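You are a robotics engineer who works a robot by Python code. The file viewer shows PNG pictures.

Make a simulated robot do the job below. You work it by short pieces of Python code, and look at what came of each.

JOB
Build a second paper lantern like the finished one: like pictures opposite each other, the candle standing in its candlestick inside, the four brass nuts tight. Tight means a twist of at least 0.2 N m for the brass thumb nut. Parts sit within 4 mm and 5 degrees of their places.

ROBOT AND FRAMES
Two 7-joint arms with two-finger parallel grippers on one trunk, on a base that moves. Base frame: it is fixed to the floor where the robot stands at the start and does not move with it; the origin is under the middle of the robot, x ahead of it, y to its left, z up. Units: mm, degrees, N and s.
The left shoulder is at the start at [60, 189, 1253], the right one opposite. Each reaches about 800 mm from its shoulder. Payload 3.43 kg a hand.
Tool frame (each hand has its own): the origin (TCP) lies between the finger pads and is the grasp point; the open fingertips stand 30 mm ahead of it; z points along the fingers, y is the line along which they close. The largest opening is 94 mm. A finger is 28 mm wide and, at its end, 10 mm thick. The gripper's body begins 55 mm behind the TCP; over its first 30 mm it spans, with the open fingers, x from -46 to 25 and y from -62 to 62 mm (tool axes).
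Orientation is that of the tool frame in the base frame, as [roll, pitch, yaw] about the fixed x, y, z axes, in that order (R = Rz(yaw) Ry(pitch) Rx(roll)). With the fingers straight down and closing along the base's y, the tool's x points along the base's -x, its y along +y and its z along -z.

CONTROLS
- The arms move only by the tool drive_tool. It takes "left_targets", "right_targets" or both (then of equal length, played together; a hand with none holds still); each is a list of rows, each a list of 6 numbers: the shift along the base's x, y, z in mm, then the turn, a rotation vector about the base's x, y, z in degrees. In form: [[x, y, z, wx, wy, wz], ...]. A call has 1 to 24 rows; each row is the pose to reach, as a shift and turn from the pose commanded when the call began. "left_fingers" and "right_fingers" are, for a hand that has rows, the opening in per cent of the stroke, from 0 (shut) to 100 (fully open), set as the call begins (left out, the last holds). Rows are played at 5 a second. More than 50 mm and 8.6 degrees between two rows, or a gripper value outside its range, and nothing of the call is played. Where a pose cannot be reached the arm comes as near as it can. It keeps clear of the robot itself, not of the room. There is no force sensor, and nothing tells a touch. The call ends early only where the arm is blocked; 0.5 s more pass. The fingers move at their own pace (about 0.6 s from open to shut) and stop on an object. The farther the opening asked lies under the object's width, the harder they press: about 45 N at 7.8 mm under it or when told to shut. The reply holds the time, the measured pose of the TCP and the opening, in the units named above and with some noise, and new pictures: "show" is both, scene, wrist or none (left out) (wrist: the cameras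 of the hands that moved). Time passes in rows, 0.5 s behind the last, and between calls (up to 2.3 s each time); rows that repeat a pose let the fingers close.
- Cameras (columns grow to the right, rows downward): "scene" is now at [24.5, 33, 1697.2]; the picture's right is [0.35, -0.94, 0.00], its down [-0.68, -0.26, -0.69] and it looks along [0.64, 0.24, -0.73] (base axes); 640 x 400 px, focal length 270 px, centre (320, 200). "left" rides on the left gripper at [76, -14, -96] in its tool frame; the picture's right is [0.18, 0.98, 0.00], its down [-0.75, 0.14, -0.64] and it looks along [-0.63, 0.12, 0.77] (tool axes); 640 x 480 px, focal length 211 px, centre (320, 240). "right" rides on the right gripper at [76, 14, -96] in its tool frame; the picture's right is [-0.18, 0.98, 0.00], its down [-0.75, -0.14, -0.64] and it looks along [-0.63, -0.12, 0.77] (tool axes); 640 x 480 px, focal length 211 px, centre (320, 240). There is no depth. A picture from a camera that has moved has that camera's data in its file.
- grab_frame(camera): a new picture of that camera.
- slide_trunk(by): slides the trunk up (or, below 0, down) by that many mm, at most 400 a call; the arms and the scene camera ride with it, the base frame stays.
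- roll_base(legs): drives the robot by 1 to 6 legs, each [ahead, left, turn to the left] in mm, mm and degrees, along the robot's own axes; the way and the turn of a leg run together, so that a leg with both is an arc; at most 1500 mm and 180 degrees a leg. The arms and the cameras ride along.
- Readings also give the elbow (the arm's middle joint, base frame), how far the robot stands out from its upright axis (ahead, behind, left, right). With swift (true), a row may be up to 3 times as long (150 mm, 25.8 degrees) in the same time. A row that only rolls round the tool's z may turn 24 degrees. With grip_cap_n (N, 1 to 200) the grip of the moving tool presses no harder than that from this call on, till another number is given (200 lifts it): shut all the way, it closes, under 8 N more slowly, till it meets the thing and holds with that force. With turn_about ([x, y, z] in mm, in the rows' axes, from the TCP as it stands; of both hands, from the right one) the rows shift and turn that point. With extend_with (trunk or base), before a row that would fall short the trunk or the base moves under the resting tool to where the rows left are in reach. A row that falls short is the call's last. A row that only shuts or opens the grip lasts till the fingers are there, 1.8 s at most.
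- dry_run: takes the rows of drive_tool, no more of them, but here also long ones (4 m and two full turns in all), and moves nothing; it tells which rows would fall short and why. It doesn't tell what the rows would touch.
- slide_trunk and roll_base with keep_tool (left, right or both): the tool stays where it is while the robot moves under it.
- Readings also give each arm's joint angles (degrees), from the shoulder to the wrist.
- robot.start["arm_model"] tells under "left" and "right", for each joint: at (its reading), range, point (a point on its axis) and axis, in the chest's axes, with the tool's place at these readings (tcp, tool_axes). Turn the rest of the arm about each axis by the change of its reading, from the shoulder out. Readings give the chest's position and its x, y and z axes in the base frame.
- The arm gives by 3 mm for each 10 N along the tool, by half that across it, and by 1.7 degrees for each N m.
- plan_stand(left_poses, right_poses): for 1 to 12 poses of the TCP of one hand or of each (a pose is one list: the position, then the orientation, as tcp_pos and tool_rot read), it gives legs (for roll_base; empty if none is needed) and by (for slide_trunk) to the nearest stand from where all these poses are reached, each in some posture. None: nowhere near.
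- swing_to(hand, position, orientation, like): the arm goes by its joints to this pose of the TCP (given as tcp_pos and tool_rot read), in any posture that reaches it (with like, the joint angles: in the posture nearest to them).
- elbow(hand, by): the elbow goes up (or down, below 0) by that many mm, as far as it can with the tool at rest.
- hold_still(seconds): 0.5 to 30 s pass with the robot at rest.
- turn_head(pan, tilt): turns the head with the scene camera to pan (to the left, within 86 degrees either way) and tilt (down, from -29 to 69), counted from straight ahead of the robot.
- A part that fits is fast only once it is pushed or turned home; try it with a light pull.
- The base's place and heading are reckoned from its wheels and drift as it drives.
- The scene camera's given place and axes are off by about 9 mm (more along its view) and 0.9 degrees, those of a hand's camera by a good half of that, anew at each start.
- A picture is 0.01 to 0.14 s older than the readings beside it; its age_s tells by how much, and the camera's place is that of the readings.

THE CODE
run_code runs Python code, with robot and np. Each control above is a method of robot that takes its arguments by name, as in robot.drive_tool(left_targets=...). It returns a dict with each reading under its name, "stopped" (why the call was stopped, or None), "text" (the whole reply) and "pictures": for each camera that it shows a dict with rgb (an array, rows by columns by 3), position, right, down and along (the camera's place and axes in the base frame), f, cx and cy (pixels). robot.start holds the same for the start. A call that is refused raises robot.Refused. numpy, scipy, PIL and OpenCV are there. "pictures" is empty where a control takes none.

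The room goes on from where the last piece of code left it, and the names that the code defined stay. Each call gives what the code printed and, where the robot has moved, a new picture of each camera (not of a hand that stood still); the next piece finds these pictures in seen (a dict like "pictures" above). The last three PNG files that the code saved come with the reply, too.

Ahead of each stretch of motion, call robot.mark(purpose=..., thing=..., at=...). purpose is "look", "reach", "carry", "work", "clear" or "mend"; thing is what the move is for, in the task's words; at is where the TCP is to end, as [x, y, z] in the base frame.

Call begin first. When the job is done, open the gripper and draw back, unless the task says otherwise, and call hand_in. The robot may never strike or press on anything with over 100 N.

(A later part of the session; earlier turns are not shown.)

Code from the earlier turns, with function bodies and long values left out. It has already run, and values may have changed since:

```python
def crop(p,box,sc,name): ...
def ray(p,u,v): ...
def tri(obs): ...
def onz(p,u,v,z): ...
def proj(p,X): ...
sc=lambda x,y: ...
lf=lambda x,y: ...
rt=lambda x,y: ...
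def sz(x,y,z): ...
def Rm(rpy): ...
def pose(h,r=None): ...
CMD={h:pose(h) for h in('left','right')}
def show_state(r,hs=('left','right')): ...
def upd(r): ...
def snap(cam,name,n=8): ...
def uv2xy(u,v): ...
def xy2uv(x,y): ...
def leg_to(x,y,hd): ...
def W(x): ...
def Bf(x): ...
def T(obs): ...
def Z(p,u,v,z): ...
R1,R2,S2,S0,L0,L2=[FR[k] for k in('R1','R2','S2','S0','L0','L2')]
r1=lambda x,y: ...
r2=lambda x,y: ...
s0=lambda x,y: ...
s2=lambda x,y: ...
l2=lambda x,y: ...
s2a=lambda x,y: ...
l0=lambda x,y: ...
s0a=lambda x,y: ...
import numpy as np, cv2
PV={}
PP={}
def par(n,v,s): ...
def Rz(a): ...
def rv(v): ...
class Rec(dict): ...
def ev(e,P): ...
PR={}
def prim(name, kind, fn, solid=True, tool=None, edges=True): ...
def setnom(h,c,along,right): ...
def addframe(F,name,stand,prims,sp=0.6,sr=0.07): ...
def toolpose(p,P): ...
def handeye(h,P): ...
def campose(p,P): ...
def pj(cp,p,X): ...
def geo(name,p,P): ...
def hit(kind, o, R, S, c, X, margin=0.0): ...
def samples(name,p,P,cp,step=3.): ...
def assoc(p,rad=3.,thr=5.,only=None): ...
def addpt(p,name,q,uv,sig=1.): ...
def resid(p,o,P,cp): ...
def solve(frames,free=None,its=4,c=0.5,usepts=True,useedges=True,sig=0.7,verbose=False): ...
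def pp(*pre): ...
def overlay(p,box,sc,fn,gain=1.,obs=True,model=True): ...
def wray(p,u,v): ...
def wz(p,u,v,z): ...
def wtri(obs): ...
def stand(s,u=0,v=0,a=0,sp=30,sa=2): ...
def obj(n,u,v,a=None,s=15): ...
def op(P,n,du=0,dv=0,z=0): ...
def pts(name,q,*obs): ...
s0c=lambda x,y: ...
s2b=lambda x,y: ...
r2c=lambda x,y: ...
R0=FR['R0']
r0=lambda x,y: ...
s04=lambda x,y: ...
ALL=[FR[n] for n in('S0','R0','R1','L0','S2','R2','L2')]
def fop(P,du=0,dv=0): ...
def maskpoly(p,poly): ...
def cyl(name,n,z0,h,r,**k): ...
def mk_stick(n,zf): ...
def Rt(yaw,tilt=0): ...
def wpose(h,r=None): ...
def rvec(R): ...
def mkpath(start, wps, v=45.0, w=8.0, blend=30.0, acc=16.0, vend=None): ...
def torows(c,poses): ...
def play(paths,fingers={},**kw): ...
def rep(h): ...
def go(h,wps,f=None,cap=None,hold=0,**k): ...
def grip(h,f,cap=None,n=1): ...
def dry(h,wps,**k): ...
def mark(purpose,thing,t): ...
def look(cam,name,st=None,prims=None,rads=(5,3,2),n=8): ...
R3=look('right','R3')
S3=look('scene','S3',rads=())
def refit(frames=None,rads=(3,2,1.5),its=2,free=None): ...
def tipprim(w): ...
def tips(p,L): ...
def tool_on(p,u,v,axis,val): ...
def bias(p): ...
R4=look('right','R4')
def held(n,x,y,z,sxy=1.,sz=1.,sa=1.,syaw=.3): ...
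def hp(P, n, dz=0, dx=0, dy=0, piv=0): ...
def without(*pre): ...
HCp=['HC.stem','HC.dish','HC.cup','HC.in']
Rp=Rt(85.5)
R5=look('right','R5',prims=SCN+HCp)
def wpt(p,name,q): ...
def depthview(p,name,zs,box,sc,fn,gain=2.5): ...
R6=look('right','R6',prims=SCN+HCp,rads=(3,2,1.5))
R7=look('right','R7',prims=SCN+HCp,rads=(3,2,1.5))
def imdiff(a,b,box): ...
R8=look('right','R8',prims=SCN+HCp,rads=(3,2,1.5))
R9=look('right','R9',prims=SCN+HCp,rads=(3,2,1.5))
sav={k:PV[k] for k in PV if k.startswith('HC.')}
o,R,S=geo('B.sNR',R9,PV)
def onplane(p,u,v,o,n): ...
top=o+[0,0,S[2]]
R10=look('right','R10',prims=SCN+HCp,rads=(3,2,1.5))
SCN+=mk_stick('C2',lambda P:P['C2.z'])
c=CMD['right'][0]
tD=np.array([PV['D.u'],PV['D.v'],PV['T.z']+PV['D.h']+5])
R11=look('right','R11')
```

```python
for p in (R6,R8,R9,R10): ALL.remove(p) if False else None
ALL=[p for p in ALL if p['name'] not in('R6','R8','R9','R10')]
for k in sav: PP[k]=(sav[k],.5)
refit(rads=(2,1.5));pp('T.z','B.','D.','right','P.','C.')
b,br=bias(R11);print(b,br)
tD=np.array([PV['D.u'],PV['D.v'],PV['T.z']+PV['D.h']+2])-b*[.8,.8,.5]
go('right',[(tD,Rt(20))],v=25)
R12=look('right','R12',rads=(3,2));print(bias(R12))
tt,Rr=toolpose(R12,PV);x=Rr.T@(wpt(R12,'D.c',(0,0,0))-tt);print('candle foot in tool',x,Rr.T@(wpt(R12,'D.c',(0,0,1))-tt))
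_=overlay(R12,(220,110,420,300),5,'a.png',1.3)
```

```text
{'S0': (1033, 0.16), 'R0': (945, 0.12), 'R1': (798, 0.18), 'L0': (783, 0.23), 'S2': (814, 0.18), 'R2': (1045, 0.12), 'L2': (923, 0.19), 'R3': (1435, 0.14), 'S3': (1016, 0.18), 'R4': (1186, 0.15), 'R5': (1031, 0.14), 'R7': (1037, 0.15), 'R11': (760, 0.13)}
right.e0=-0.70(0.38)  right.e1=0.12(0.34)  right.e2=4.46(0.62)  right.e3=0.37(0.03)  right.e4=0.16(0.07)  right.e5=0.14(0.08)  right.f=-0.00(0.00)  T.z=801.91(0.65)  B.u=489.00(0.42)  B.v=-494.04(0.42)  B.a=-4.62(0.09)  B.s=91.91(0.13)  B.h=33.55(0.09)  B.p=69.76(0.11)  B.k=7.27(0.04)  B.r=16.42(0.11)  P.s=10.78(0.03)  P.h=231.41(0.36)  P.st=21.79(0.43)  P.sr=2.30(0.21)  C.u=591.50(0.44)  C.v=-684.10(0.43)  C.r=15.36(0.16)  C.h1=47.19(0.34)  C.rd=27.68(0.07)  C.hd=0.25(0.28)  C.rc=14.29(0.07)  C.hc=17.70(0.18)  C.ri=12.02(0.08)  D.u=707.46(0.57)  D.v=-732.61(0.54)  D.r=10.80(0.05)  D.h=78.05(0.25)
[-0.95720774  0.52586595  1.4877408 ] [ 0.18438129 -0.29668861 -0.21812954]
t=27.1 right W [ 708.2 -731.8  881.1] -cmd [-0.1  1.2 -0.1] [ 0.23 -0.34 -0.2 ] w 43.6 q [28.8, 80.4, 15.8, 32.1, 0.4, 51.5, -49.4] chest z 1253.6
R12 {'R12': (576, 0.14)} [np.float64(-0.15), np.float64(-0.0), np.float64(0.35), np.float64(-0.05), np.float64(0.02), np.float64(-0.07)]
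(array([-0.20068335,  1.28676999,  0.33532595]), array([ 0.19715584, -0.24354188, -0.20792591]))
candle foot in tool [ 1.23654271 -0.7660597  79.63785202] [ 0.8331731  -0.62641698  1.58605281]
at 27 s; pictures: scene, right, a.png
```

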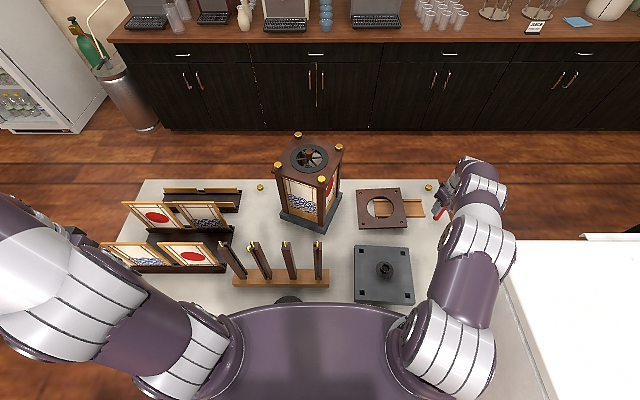

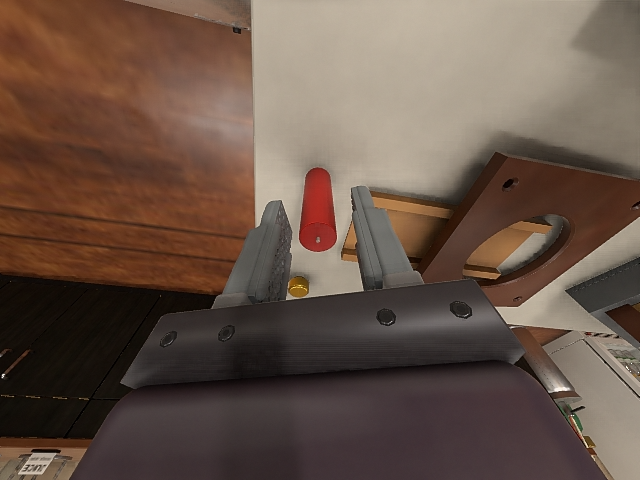

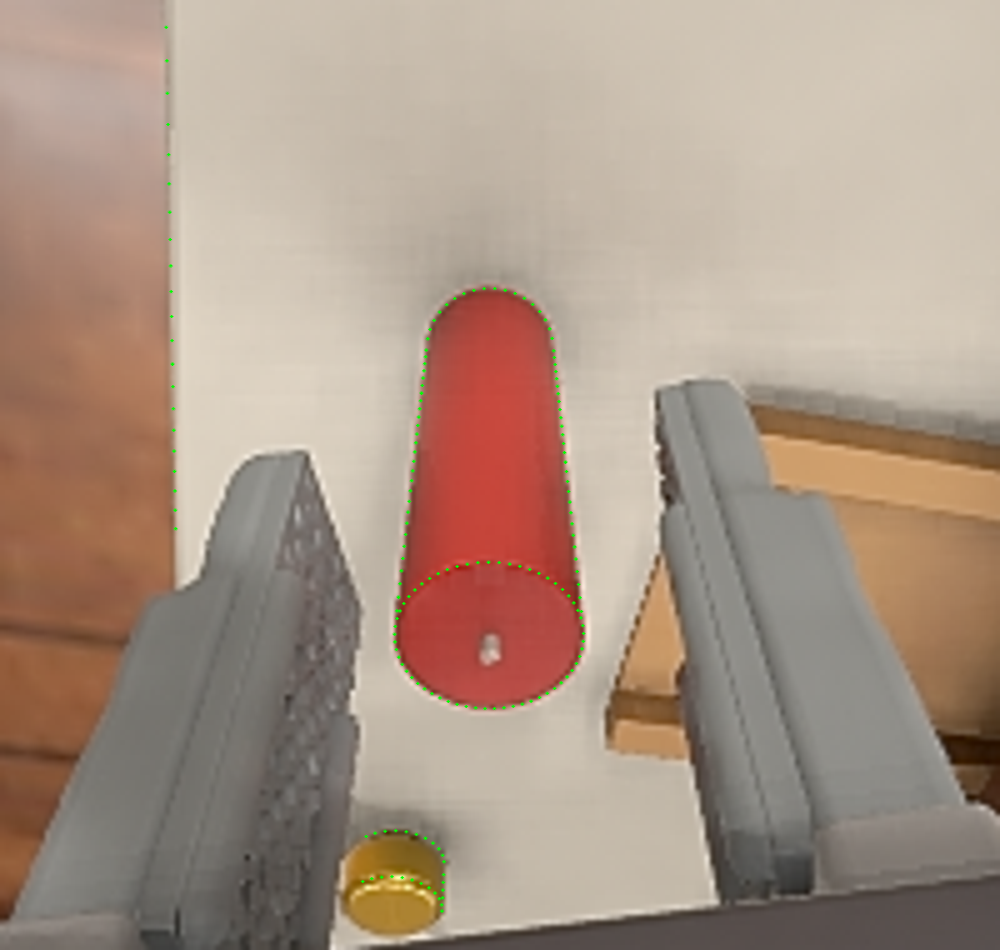

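```python
grip('right',0,cap=22)
held('HD',0.9,0,79.6,sz=.4);prim('HD.c','cyl',lambda P:(*hp(P,'HD',piv=15),(P['D.r'],P['D.r'],P['D.h'])),tool=1)
SCN=without('D.');c=CMD['right'][0];Rp=Rt(0)
cupz=PV['T.z']+PV['C2.z']+PV['C.h1']+PV['C.hd']+PV['C.hc']
tp=np.array([PV['B.u'],PV['B.v'],cupz+79.6+6])-Rp@[1.2,0,0]-[.7,-.2,0]
mark('carry','candle',tp-[0,0,22])
go('right',[(c+[-10,10,75],Rt(20)),(tp+[0,0,28],Rp),(tp,Rp)],blend=26)
R13=look('right','R13',prims=SCN+['HD.c']);print(bias(R13))
refit([R13,S3][:1],free=lambda n:n.startswith(('HD.','R13.','C2.')));pp('HD','C2')
print('foot - cup',wpt(R13,'HD.c',(0,0,0))-wpt(R13,'C2.in',(0,0,1)))
_=overlay(R13,(250,110,390,270),7,'a.png',1.6)
```

```text
t=28.4 right W [ 708.2 -732.   881. ] -cmd [ 0.   1.  -0.2] [ 0.09  0.03 -0.3 ] w 20.9 q [28.8, 80.9, 15.4, 31.7, 0.3, 52.1, -49.3] chest z 1253.6
t=31.3 right W [ 488.3 -492.1  959.9] -cmd [-1.2  1.8 -1.2] [-0.1 -0.2  0.2] w 20.8 q [5.6, 18.2, 48.5, 110.3, -0.8, 2.8, -5.3] chest z 1251.0
R13 {'R13': (1190, 0.31)} [np.float64(0.9), np.float64(-1.11), np.float64(-0.04), np.float64(-0.17), np.float64(-0.06), np.float64(-0.12)]
(array([-0.57475942,  1.07713118, -0.76287996]), array([-0.22176241, -0.19013877,  0.03594962]))
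{'R13': (1145, 0.29)}
C2.u=489.01(0.44)  C2.v=-493.81(0.22)  C2.z=8.55(1.01)  HD.x=0.98(0.30)  HD.y=0.06(0.29)  HD.z=79.52(0.36)  HD.rx=0.07(0.31)  HD.ry=0.45(0.28)  HD.rz=0.00(0.30)
foot - cup [-1.30596587  0.7448499   5.22245881]
at 31 s; pictures: scene, right, a.png
```

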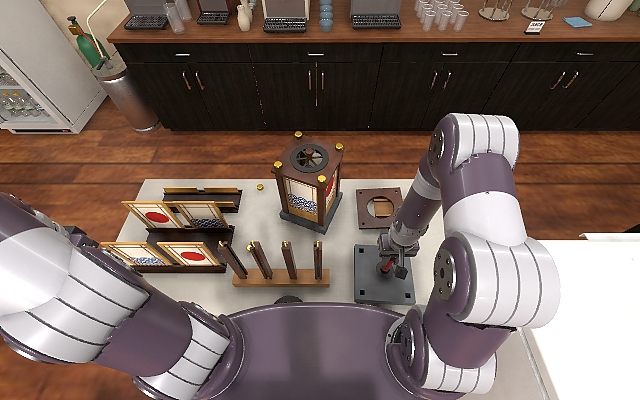

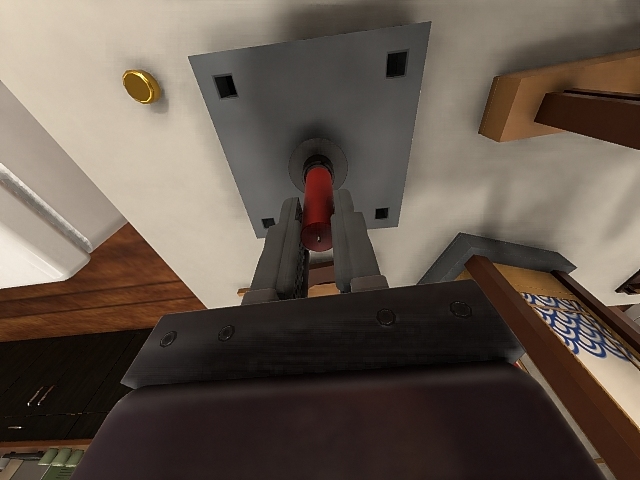

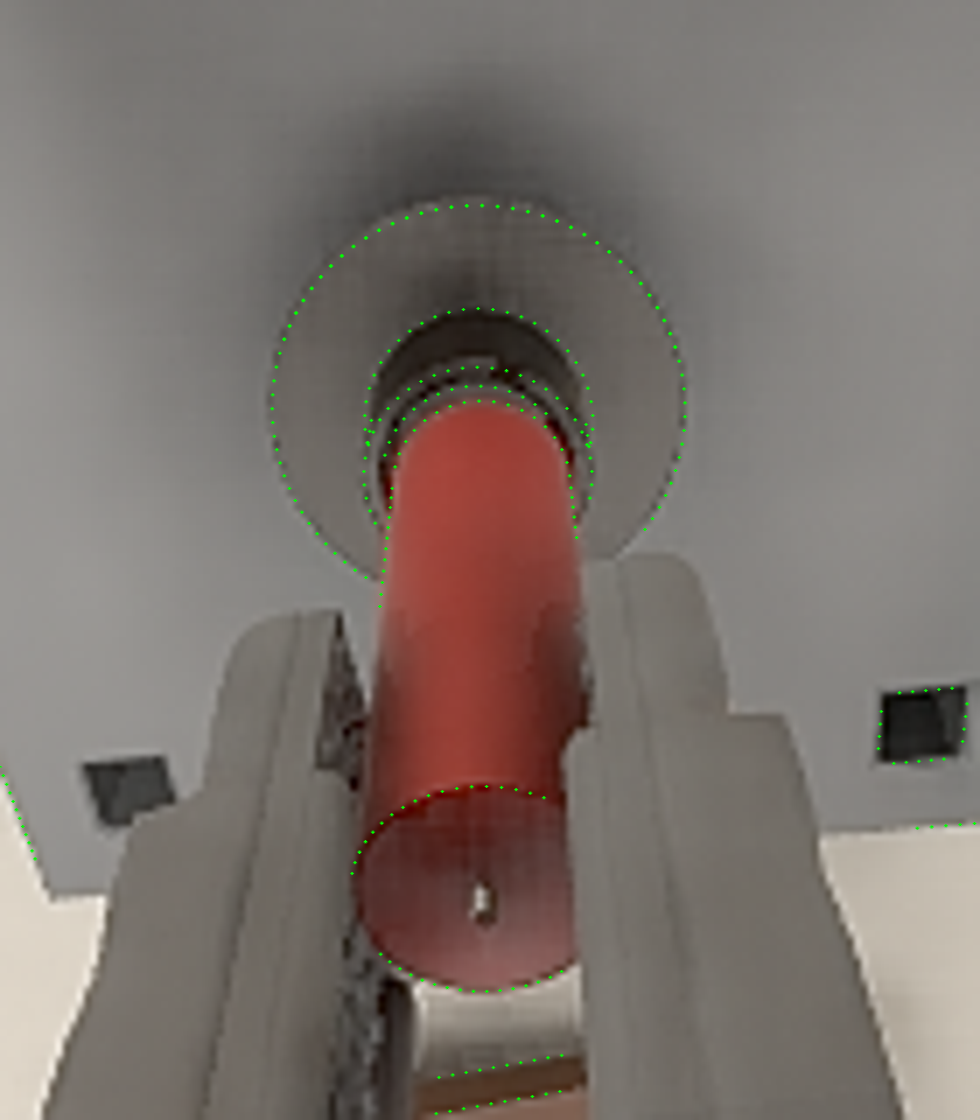

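```python
def resby(p):
    cp=campose(p,PV);print(p['name'],{o[0]:(len(o[1]),round(float(np.median(np.abs(resid(p,o,PV,cp)))),2)) for o in p['obs'] if len(o[1])>6})
resby(R13)
refit(rads=(2.5,1.5));resby(R13);pp('T.','B.','C2','right','HD','R13')
print('foot - cup',wpt(R13,'HD.c',(0,0,0))-wpt(R13,'C2.in',(0,0,1)))
_=overlay(R13,(280,130,356,200),14,'a.png',2,model=False)
_=overlay(R13,(0,0,640,340),2.2,'b.png',1.3)
```

```text
R13 {'B.box': (214, 0.16), 'B.sFL': (13, 0.2), 'B.sNL': (27, 0.16), 'B.sNR': (24, 0.25), 'F.box': (14, 0.22), 'F.hole': (7, 0.1), 'K.box': (127, 0.39), 'P4.box': (134, 0.39), 'M.box': (73, 0.15), 'M.pNL': (120, 0.31), 'M.pNR': (128, 0.32), 'T.box': (92, 0.54), 'N1.c': (42, 0.41), 'C2.stem': (19, 0.57), 'C2.dish': (44, 0.71), 'C2.cup': (15, 0.37), 'C2.in': (8, 0.38), 'HD.c': (44, 0.13)}
{'S0': (1035, 0.16), 'R0': (947, 0.13), 'R1': (796, 0.19), 'L0': (784, 0.23), 'S2': (817, 0.19), 'R2': (1035, 0.12), 'L2': (924, 0.2), 'R3': (1435, 0.15), 'S3': (1019, 0.18), 'R4': (1190, 0.16), 'R5': (1025, 0.13), 'R7': (1038, 0.13), 'R11': (751, 0.12), 'R12': (575, 0.11), 'R13': (1158, 0.2)}
R13 {'B.box': (214, 0.13), 'B.sFL': (13, 0.22), 'B.sNL': (27, 0.14), 'B.sNR': (24, 0.18), 'F.box': (14, 0.16), 'F.hole': (7, 0.13), 'K.box': (128, 0.33), 'P4.box': (135, 0.11), 'M.box': (73, 0.14), 'M.pNL': (119, 0.1), 'M.pNR': (135, 0.28), 'T.box': (92, 0.48), 'N1.c': (43, 0.38), 'C2.stem': (18, 0.44), 'C2.dish': (44, 0.63), 'C2.cup': (18, 0.31), 'C2.in': (10, 0.33), 'HD.c': (44, 0.13)}
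right.e0=-0.93(0.30)  right.e1=0.19(0.28)  right.e2=4.43(0.53)  right.e3=0.36(0.03)  right.e4=0.13(0.05)  right.e5=0.12(0.06)  right.f=-0.00(0.00)  T.z=801.56(0.55)  B.u=489.01(0.33)  B.v=-493.63(0.32)  B.a=-4.62(0.08)  B.s=92.00(0.11)  B.h=33.63(0.09)  B.p=69.86(0.09)  B.k=7.27(0.03)  B.r=16.47(0.11)  T.u=582.89(0.67)  T.v=-164.53(0.66)  T.a=-1.14(0.08)  T.su=323.47(0.43)  T.sv=618.65(0.79)  T.h=22.00(0.55)  C2.u=488.86(0.50)  C2.v=-493.46(0.37)  C2.z=8.84(1.02)  HD.x=0.75(0.47)  HD.y=0.11(0.39)  HD.z=79.54(0.37)  HD.rx=0.14(0.32)  HD.ry=0.36(0.31)  HD.rz=0.00(0.30)  R13.n0=0.76(0.36)  R13.n1=-0.57(0.36)  R13.n2=-0.04(0.22)  R13.n3=-0.18(0.04)  R13.n4=-0.01(0.04)  R13.n5=-0.08(0.03)
foot - cup [-1.04201811  0.87567829  5.2999542 ]
at 31 s; pictures: a.png, b.png
```

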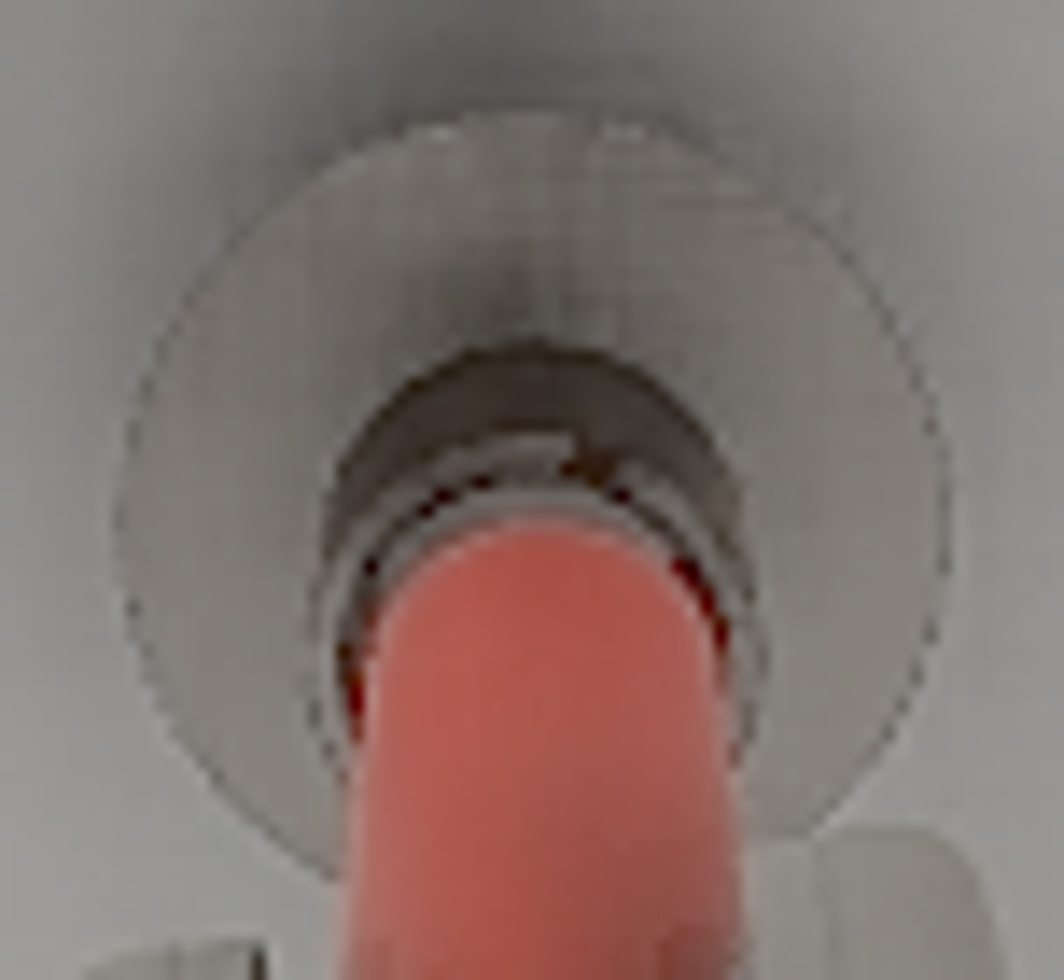

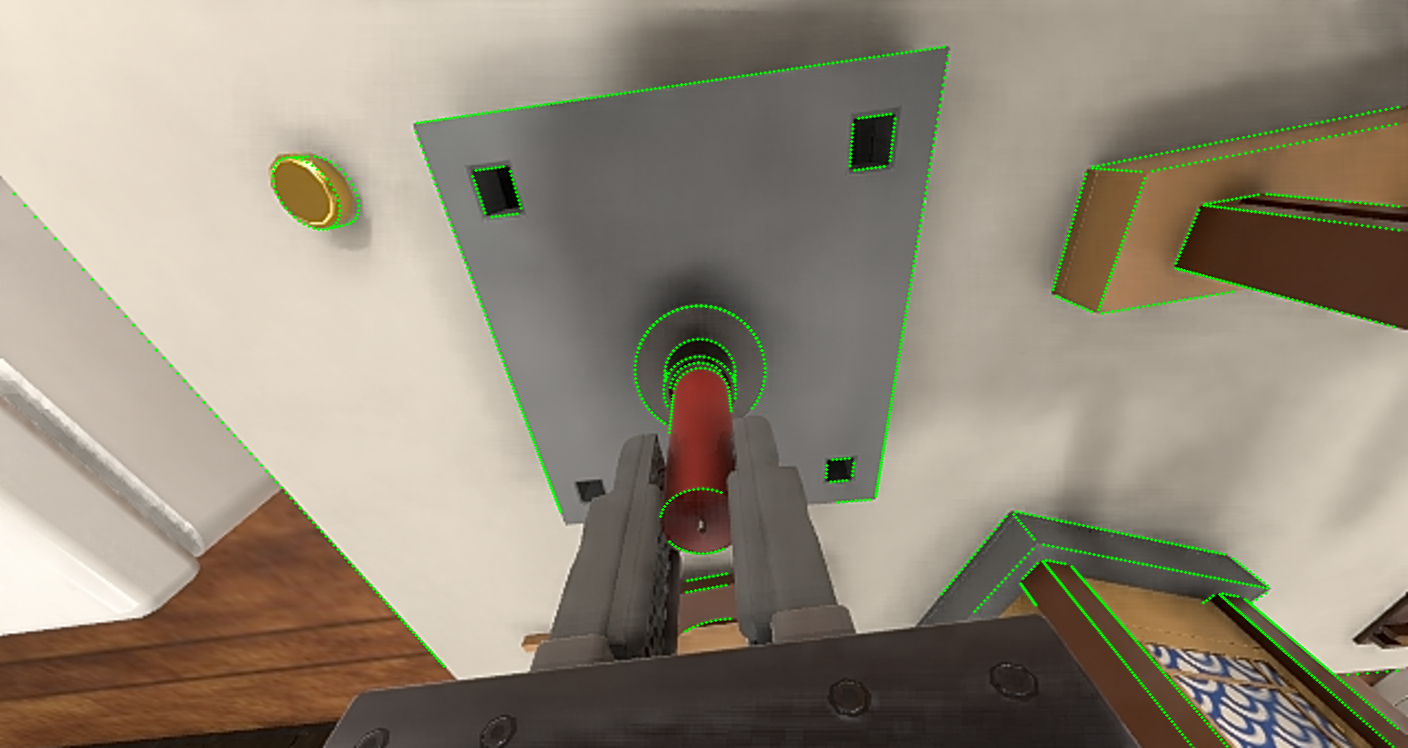

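```python
PV['C2.u']-=1.4;PP['C2.u']=(PV['C2.u'],1.5);PP['C2.z']=(8.4,.3)
refit([R13],free=lambda n:n.startswith(('C2.',)),rads=(1.2,1,1));resby(R13);pp('C2')
e=wpt(R13,'HD.c',(0,0,0))-wpt(R13,'C2.in',(0,0,1));print(e)
c=CMD['right'][0]-[e[0]-.2,e[1]*.8,0]
go('right',[(c+[0,0,-e[2]+2],Rp,3),(c+[0,0,-e[2]-12],Rp,4)],blend=1,acc=4)
R14=look('right','R14',prims=SCN+['HD.c'],rads=(2,1.5));print(bias(R14))
print('foot - cup',wpt(R14,'HD.c',(0,0,0))-wpt(R14,'C2.in',(0,0,1)),imdiff(R13,R14,(298,205,340,255)))
_=overlay(R14,(270,130,366,260),8,'a.png',2,model=False)
```

```text
{'R13': (1122, 0.19)}
R13 {'B.box': (214, 0.13), 'B.sFL': (13, 0.22), 'B.sNL': (27, 0.15), 'B.sNR': (24, 0.19), 'F.box': (14, 0.16), 'F.hole': (7, 0.11), 'K.box': (114, 0.32), 'P4.box': (135, 0.11), 'M.box': (73, 0.14), 'M.pNL': (118, 0.1), 'M.pNR': (119, 0.26), 'T.box': (90, 0.48), 'N1.c': (38, 0.35), 'C2.stem': (18, 0.64), 'C2.dish': (44, 0.44), 'C2.cup': (20, 0.36), 'C2.in': (11, 0.35), 'HD.c': (43, 0.12)}
C2.u=488.65(0.25)  C2.v=-493.61(0.19)  C2.z=8.48(0.29)
[-0.82959413  1.03009498  5.66808209]
t=33.5 right W [ 491.5 -494.3  943.4] -cmd [ 1.   0.3 -0. ] [-0.1 -0.1  0.2] w 20.8 q [5.9, 15.8, 58.1, 102.1, -0.4, 3.9, -6.1] chest z 1252.7
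R14 {'R14': (1139, 0.18)} [np.float64(-0.6), np.float64(0.26), np.float64(0.45), np.float64(-0.06), np.float64(-0.0), np.float64(0.02)]
(array([-1.01797727,  0.92992826,  0.76815115]), array([-0.13490378, -0.08686273,  0.19628182]))
foot - cup [ -0.177648    -0.35566241 -10.46832674] ((0.4721457704450529, -0.012330904748818483), 0.9818124870724149)
at 34 s; pictures: scene, right, a.png
```

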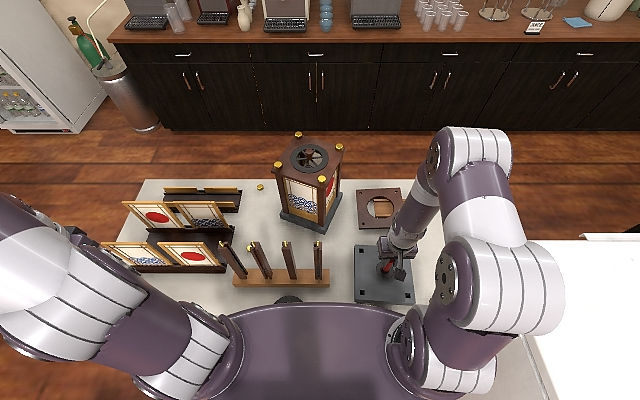

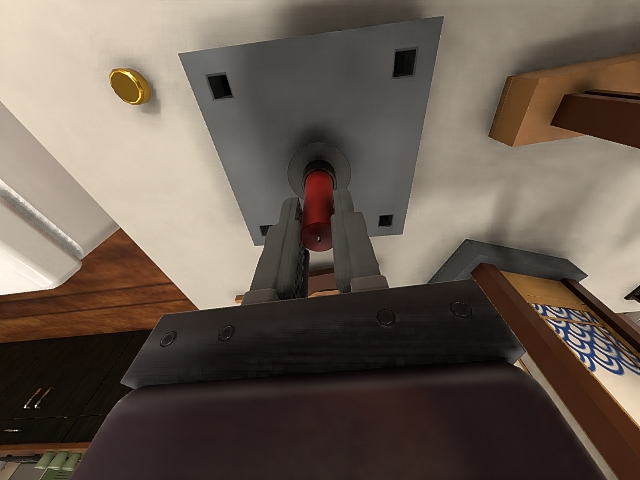

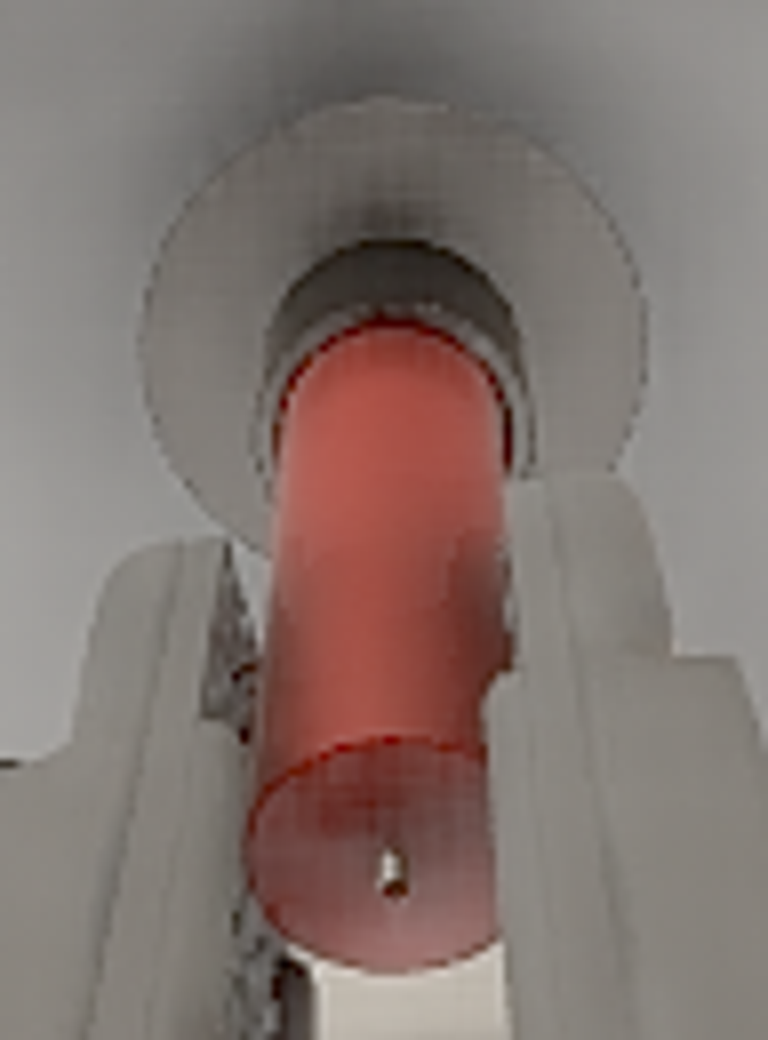

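```python
go('right',[(CMD['right'][0]+[0,0,-11],Rp,3.5)],acc=4)
R15=look('right','R15',prims=SCN+['HD.c'],rads=(2,1.5));print(bias(R15))
for k in('x','y','z'): PP['HD.'+k]=(PV['HD.'+k],2)
sv={k:PV[k] for k in PV if k.startswith('HD.')}
refit([R15],free=lambda n:n.startswith(('HD.',)),rads=(2,1.5));pp('HD')
print('foot - cup',wpt(R15,'HD.c',(0,0,0))-wpt(R15,'C2.in',(0,0,1)));PV.update(sv)
ALL=[p for p in ALL if p['name'] not in('R14','R15')]
```

```text
t=34.6 right W [ 491.4 -494.3  938. ] -cmd [0.8 0.3 5.6] [-0.2 -0.2 -0. ] w 20.8 q [6.0, 15.3, 61.4, 98.8, -1.0, 4.3, -5.6] chest z 1254.1
R15 {'R15': (1127, 0.19)} [np.float64(-0.77), np.float64(-0.25), np.float64(0.08), np.float64(-0.08), np.float64(-0.02), np.float64(0.09)]
(array([-0.62095223,  0.79655785,  5.98396306]), array([-0.24449334, -0.21204048,  0.10549583]))
{'R15': (1125, 0.19)}
HD.x=1.11(0.85)  HD.y=0.26(0.37)  HD.z=79.07(0.98)  HD.rx=0.05(0.43)  HD.ry=0.30(0.71)  HD.rz=-0.00(0.30)
foot - cup [  0.11191517  -0.37859765 -15.78895096]
at 35 s; pictures: scene, right
```

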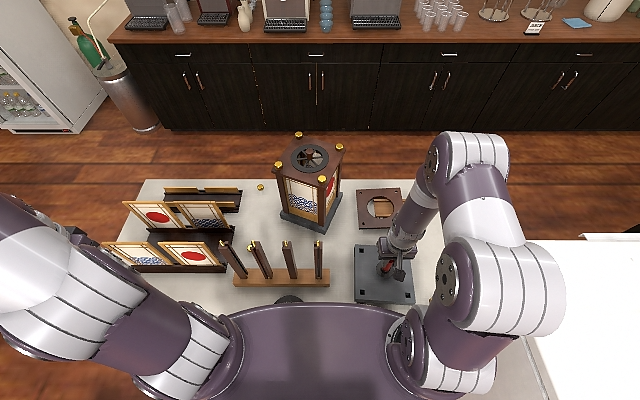

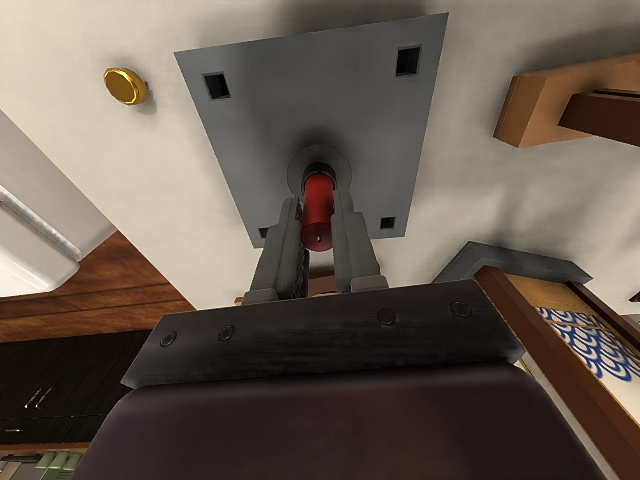

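```python
old=PV['C.ri'];PV['C.ri']=11.3
depthview(R4,'C.in',[0,16,20],(292,185,346,248),16,'a.png',2.6)
depthview(R3,'C.in',[0,16,20],(285,128,350,193),14,'b.png',2.6)
PV['C.ri']=old
```

```text
at 35 s; pictures: a.png, b.png
```

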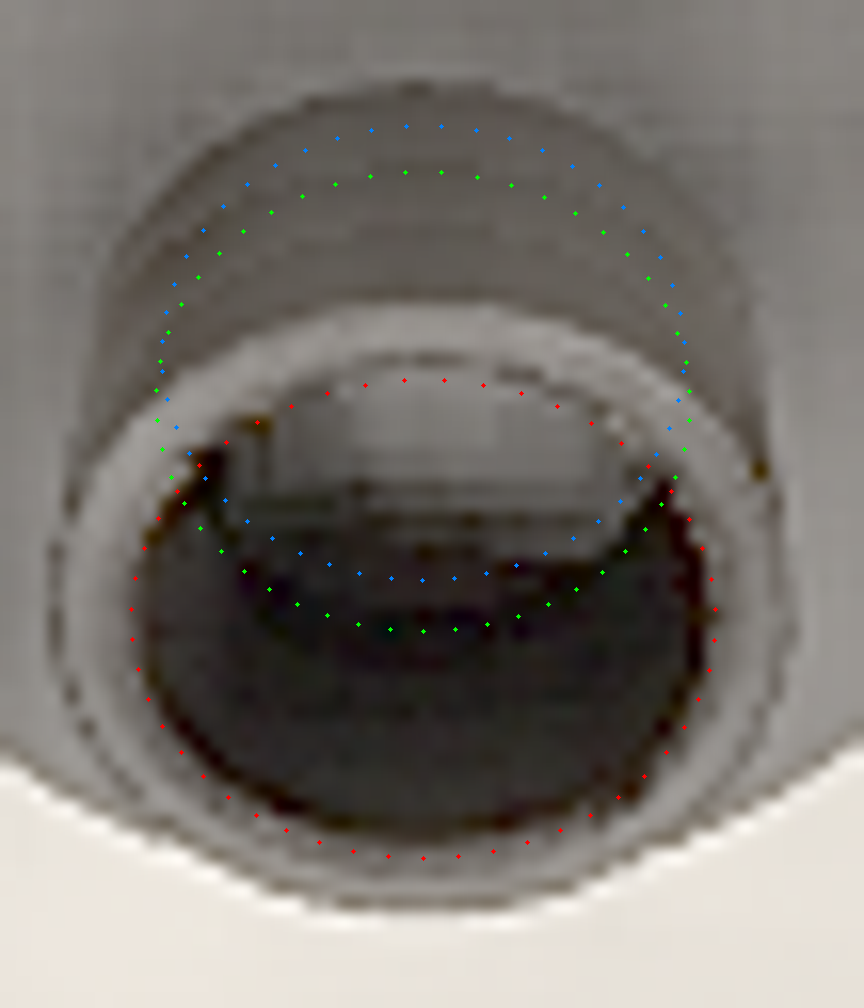

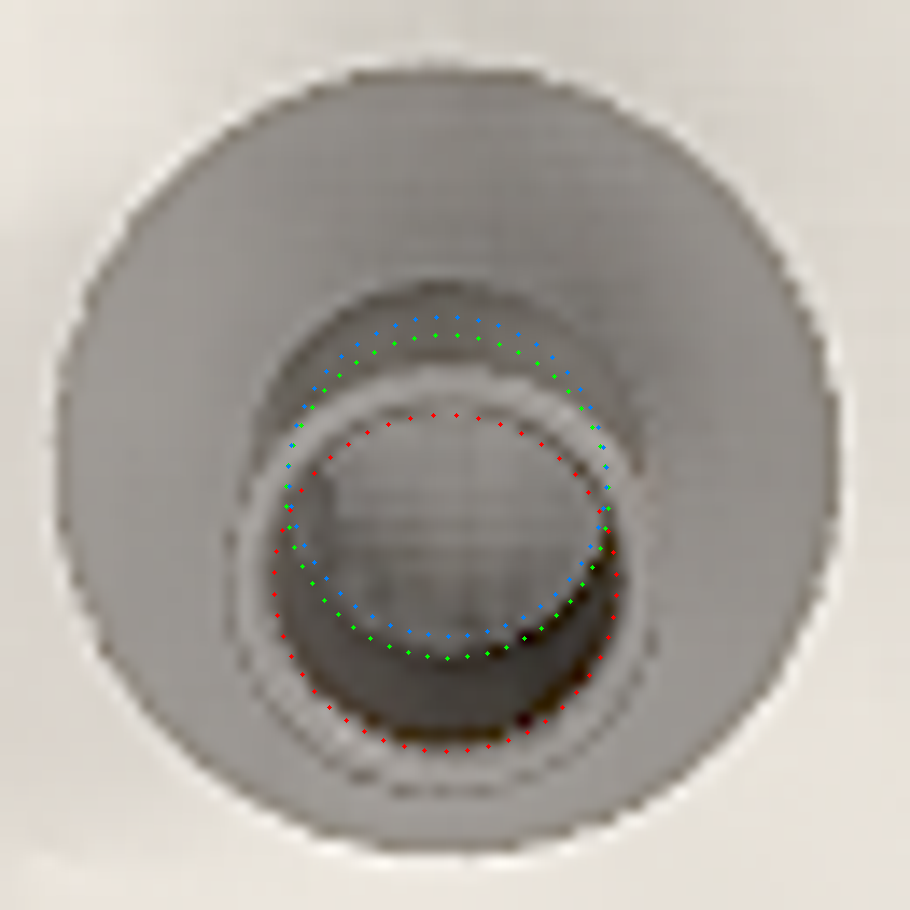

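```python
_=overlay(R0,(470,140,640,400),4.5,'a.png',2.0,model=False)
_=overlay(L0,(310,50,500,170),7,'b.png',1.0,model=False)
_=overlay(R15,(540,70,640,170),10,'c.png',2.2,model=False)
```

```text
at 35 s; pictures: a.png, b.png, c.png
```

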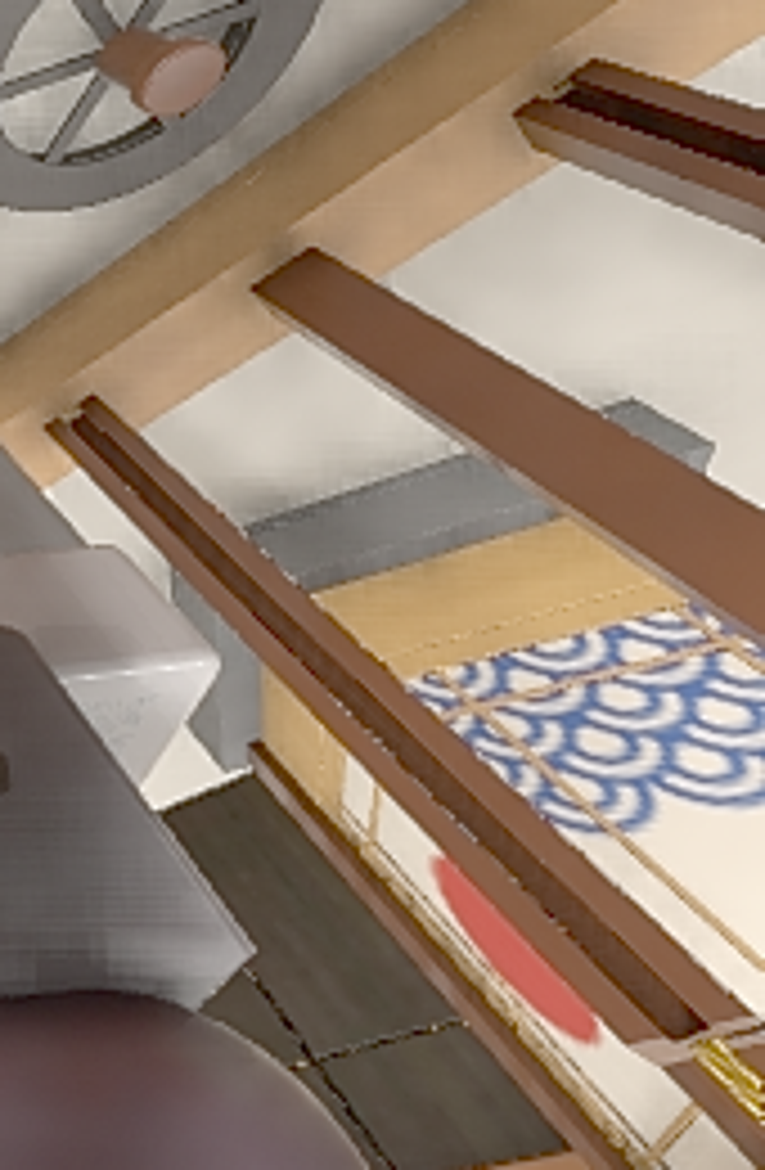

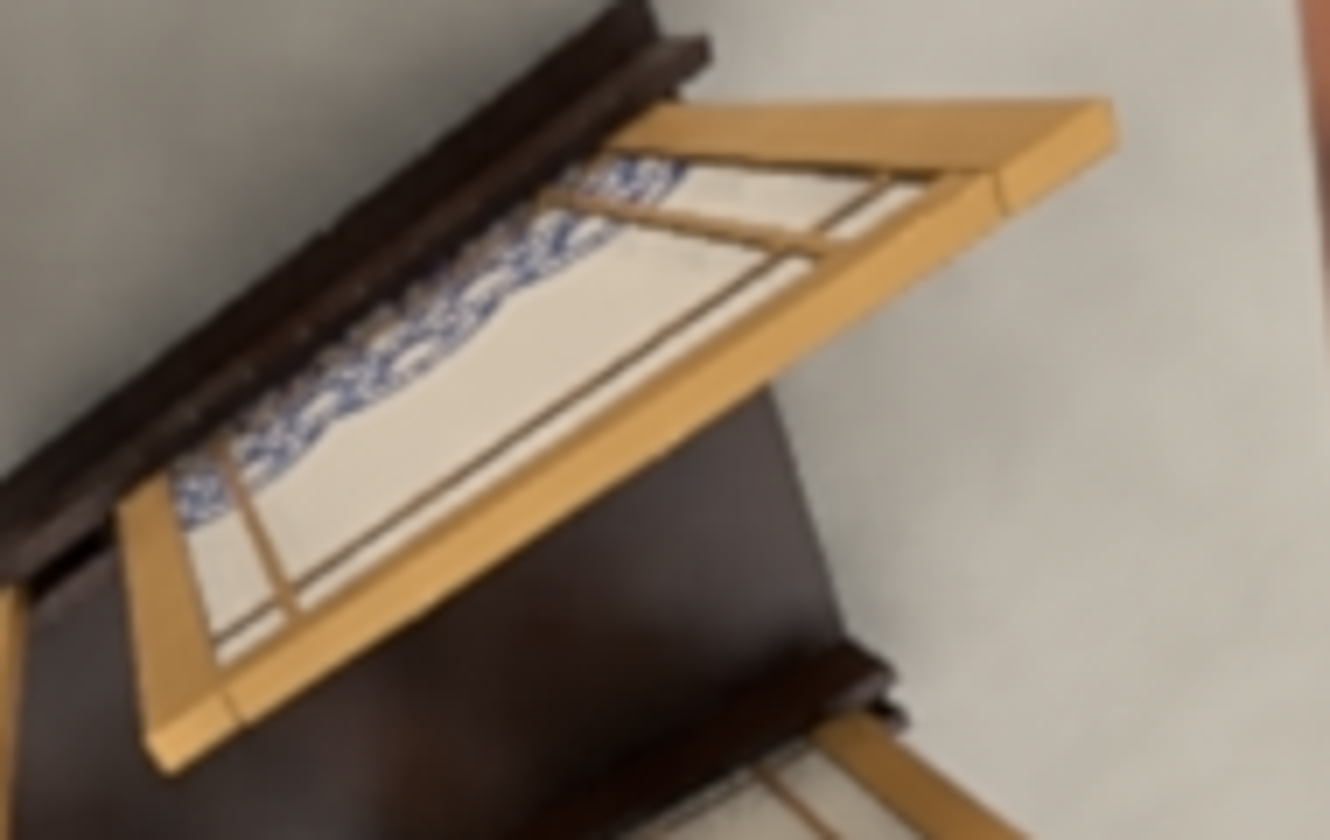

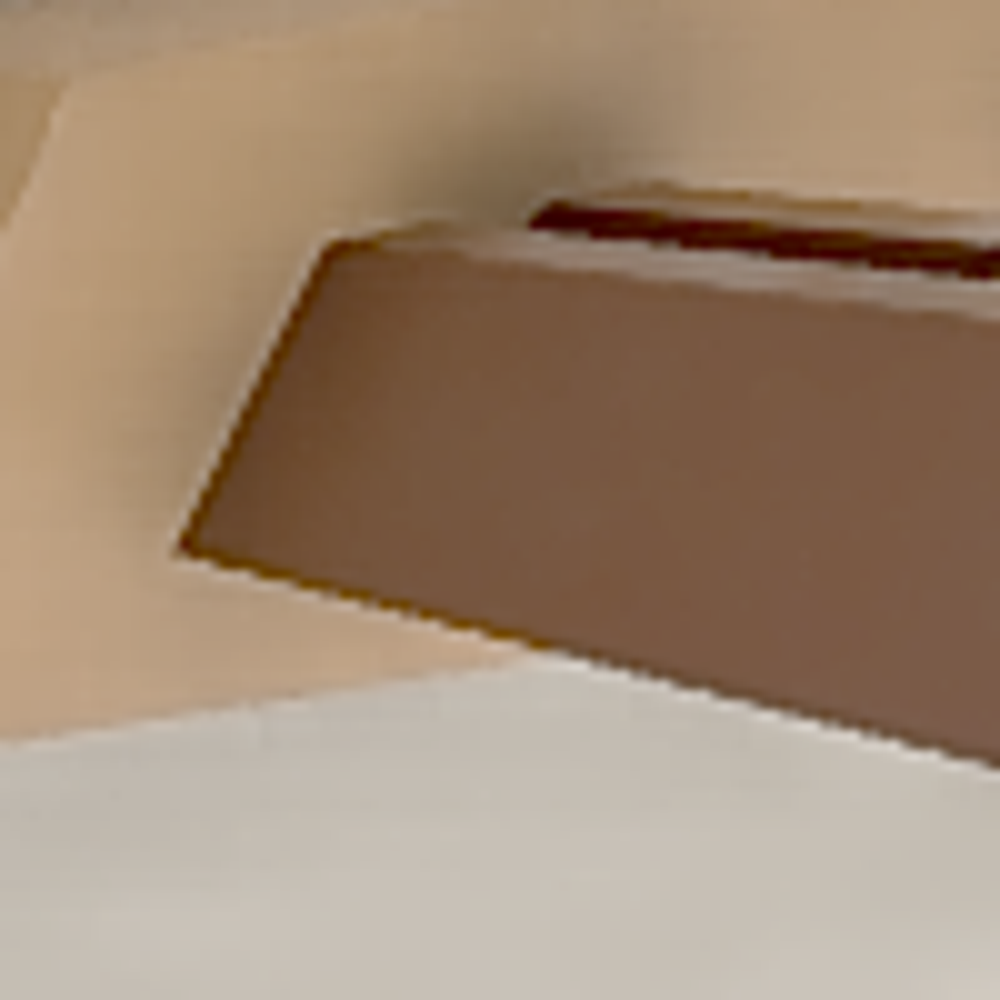

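```python
c=CMD['right'][0]
mark('clear','candle',c+[0,0,60])
play({'right':[(c+[0,0,4.5],Rp),(c+[0,0,5],Rp)]},{'right':46})
obj('D2',PV['B.u'],PV['B.v'],s=1.5);par('D2.z',57.5,1.5);cyl('D2.c','D2',lambda P:P['D2.z'],'D.h','D.r',edges='nobot');SCN+=['D2.c']
for n in SCN:
    if n.startswith('C2'): PR[n]['wt']=.1
def posttop(n,p=None): return wpt(p or R13,n+'.box',(0,0,1))
t4=posttop('P4');print(t4);Rp=Rt(89)
mark('reach','post',t4+[0,0,2])
go('right',[(c+[0,0,70],Rt(8)),(np.r_[t4[0]+3,-400,1135],Rt(62)),(t4+[0,0,68],Rp)],blend=50)
R16=look('right','R16');print(bias(R16))
_=overlay(R16,(160,40,480,320),4,'a.png',1.5)
```

```text
t=35.4 right W [ 490.7 -494.3  937.7] -cmd [0.1 0.3 0.3] [-0.2 -0.1 -0. ] w 45.8 q [6.0, 14.9, 61.6, 99.1, -2.2, 4.1, -4.4] chest z 1252.6
[ 477.91243438 -282.90685576 1067.63744636]
t=38.6 right W [ 477.9 -282.3 1136.4] -cmd [-0.   0.6  0.8] [-0.3   0.11 -0.  ] w 45.8 q [-37.2, 1.8, 27.6, 112.9, -0.3, 37.8, -52.1] chest z 1253.7
R16 {'R16': (1441, 0.19)} [np.float64(0.2), np.float64(-0.19), np.float64(0.69), np.float64(-0.01), np.float64(0.02), np.float64(0.06)]
(array([-0.64309034,  0.6382211 ,  0.73675117]), array([-0.3212303 ,  0.11659924,  0.04782613]))
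at 39 s; pictures: scene, right, a.png
```

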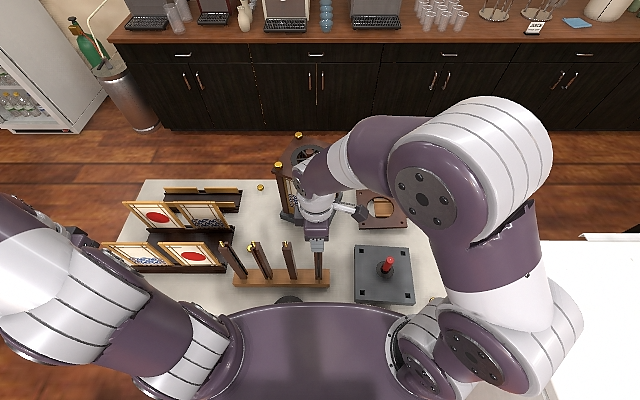

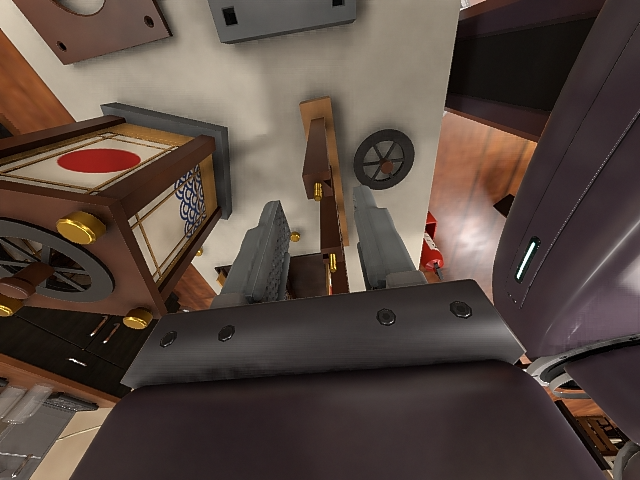

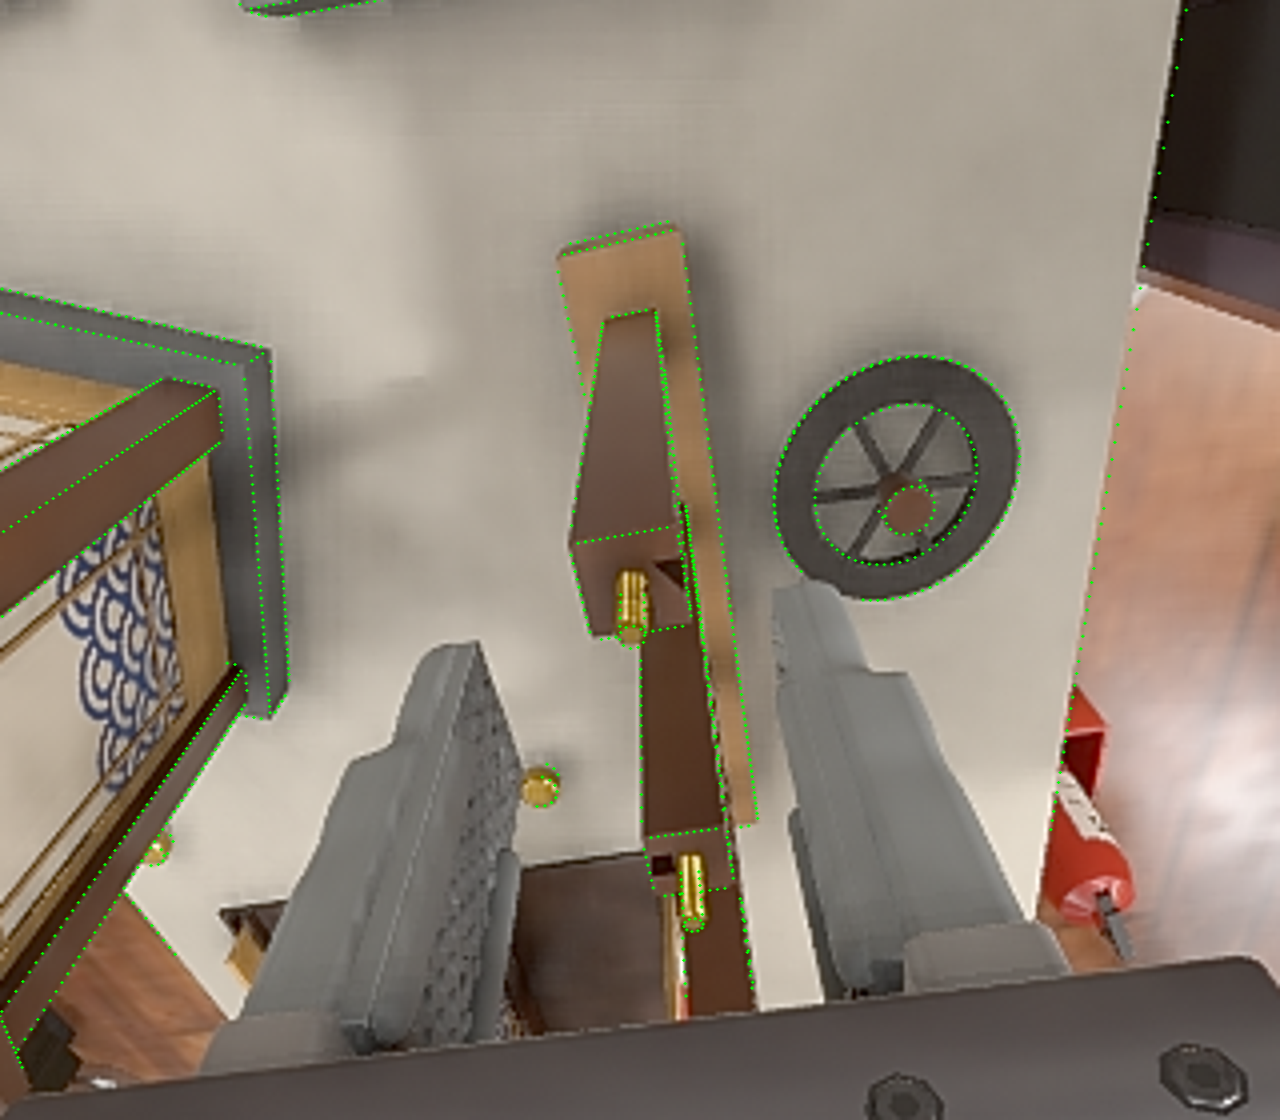

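```python
par('P.sr',3,.3)
refit(rads=(2,1.5));pp('T.z','B.','P','K.h','right')
b,br=bias(R16);t4=posttop('P4');print(t4,b,br)
Rp=rv(-br*[1,1,0]*.7)@Rt(89)
go('right',[(t4+[0,0,0]-b*[.8,.8,.5],Rp)],v=25)
R17=look('right','R17',rads=(3,2,1.5));print(bias(R17))
def intool(p,X):
    tt,Rr=toolpose(p,PV);return (Rr.T@(X-tt)).round(2)
print('top',intool(R17,wpt(R17,'P4.box',(0,0,1))),'foot',intool(R17,wpt(R17,'P4.box',(0,0,0))))
_=overlay(R17,(280,200,360,290),12,'a.png',1.8,model=False)
```

```text
{'S0': (1036, 0.17), 'R0': (950, 0.13), 'R1': (794, 0.2), 'L0': (777, 0.24), 'S2': (815, 0.19), 'R2': (1043, 0.13), 'L2': (923, 0.2), 'R3': (1435, 0.15), 'S3': (1016, 0.18), 'R4': (1191, 0.15), 'R5': (1027, 0.13), 'R7': (1039, 0.13), 'R11': (754, 0.12), 'R12': (575, 0.11), 'R13': (1170, 0.2), 'R16': (1441, 0.15)}
right.e0=-0.92(0.30)  right.e1=0.20(0.28)  right.e2=4.38(0.59)  right.e3=0.37(0.03)  right.e4=0.16(0.05)  right.e5=0.11(0.06)  right.f=-0.00(0.00)  T.z=801.60(0.61)  B.u=488.84(0.32)  B.v=-493.65(0.31)  B.a=-4.60(0.07)  B.s=91.98(0.10)  B.h=33.65(0.08)  B.p=69.88(0.08)  B.k=7.26(0.03)  B.r=16.48(0.11)  K.h=34.34(0.13)  P.s=10.83(0.02)  P.h=231.68(0.27)  P.st=21.14(0.40)  P.sr=2.75(0.15)  P1.u=482.25(0.70)  P1.v=-43.44(0.69)  P1.a=2.56(0.40)  P1.tu=0.18(0.08)  P1.tv=0.05(0.11)  P2.u=480.74(0.62)  P2.v=-123.08(0.58)  P2.a=-0.88(0.34)  P2.tu=-0.10(0.07)  P2.tv=-0.00(0.10)  P3.u=479.02(0.54)  P3.v=-203.11(0.51)  P3.a=-1.52(0.29)  P3.tu=0.11(0.06)  P3.tv=-0.09(0.07)  P4.u=477.71(0.46)  P4.v=-283.12(0.45)  P4.a=-1.41(0.20)  P4.tu=0.01(0.04)  P4.tv=0.02(0.06)
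[ 477.76541355 -283.05442914 1067.62036025] [-0.69890243  0.75117648  0.66684432] [-0.32951712  0.1236507   0.03028736]
t=39.8 right W [ 478.1 -284.2 1065.9] -cmd [-0.2 -0.5 -1.4] [ 0.07 -0.12 -0.  ] w 45.8 q [-36.9, 8.9, 34.4, 112.0, 0.4, 24.4, -53.0] chest z 1253.7
R17 {'R17': (1471, 0.17)} [np.float64(-1.09), np.float64(0.47), np.float64(0.66), np.float64(-0.0), np.float64(0.14), np.float64(0.0)]
(array([-1.53825763,  0.44604326, -0.57775617]), array([0.02973677, 0.05311584, 0.02011045]))
top [-0.18 -0.98 -0.91] foot [  0.95  -0.81 230.77]
at 40 s; pictures: scene, right, a.png
```

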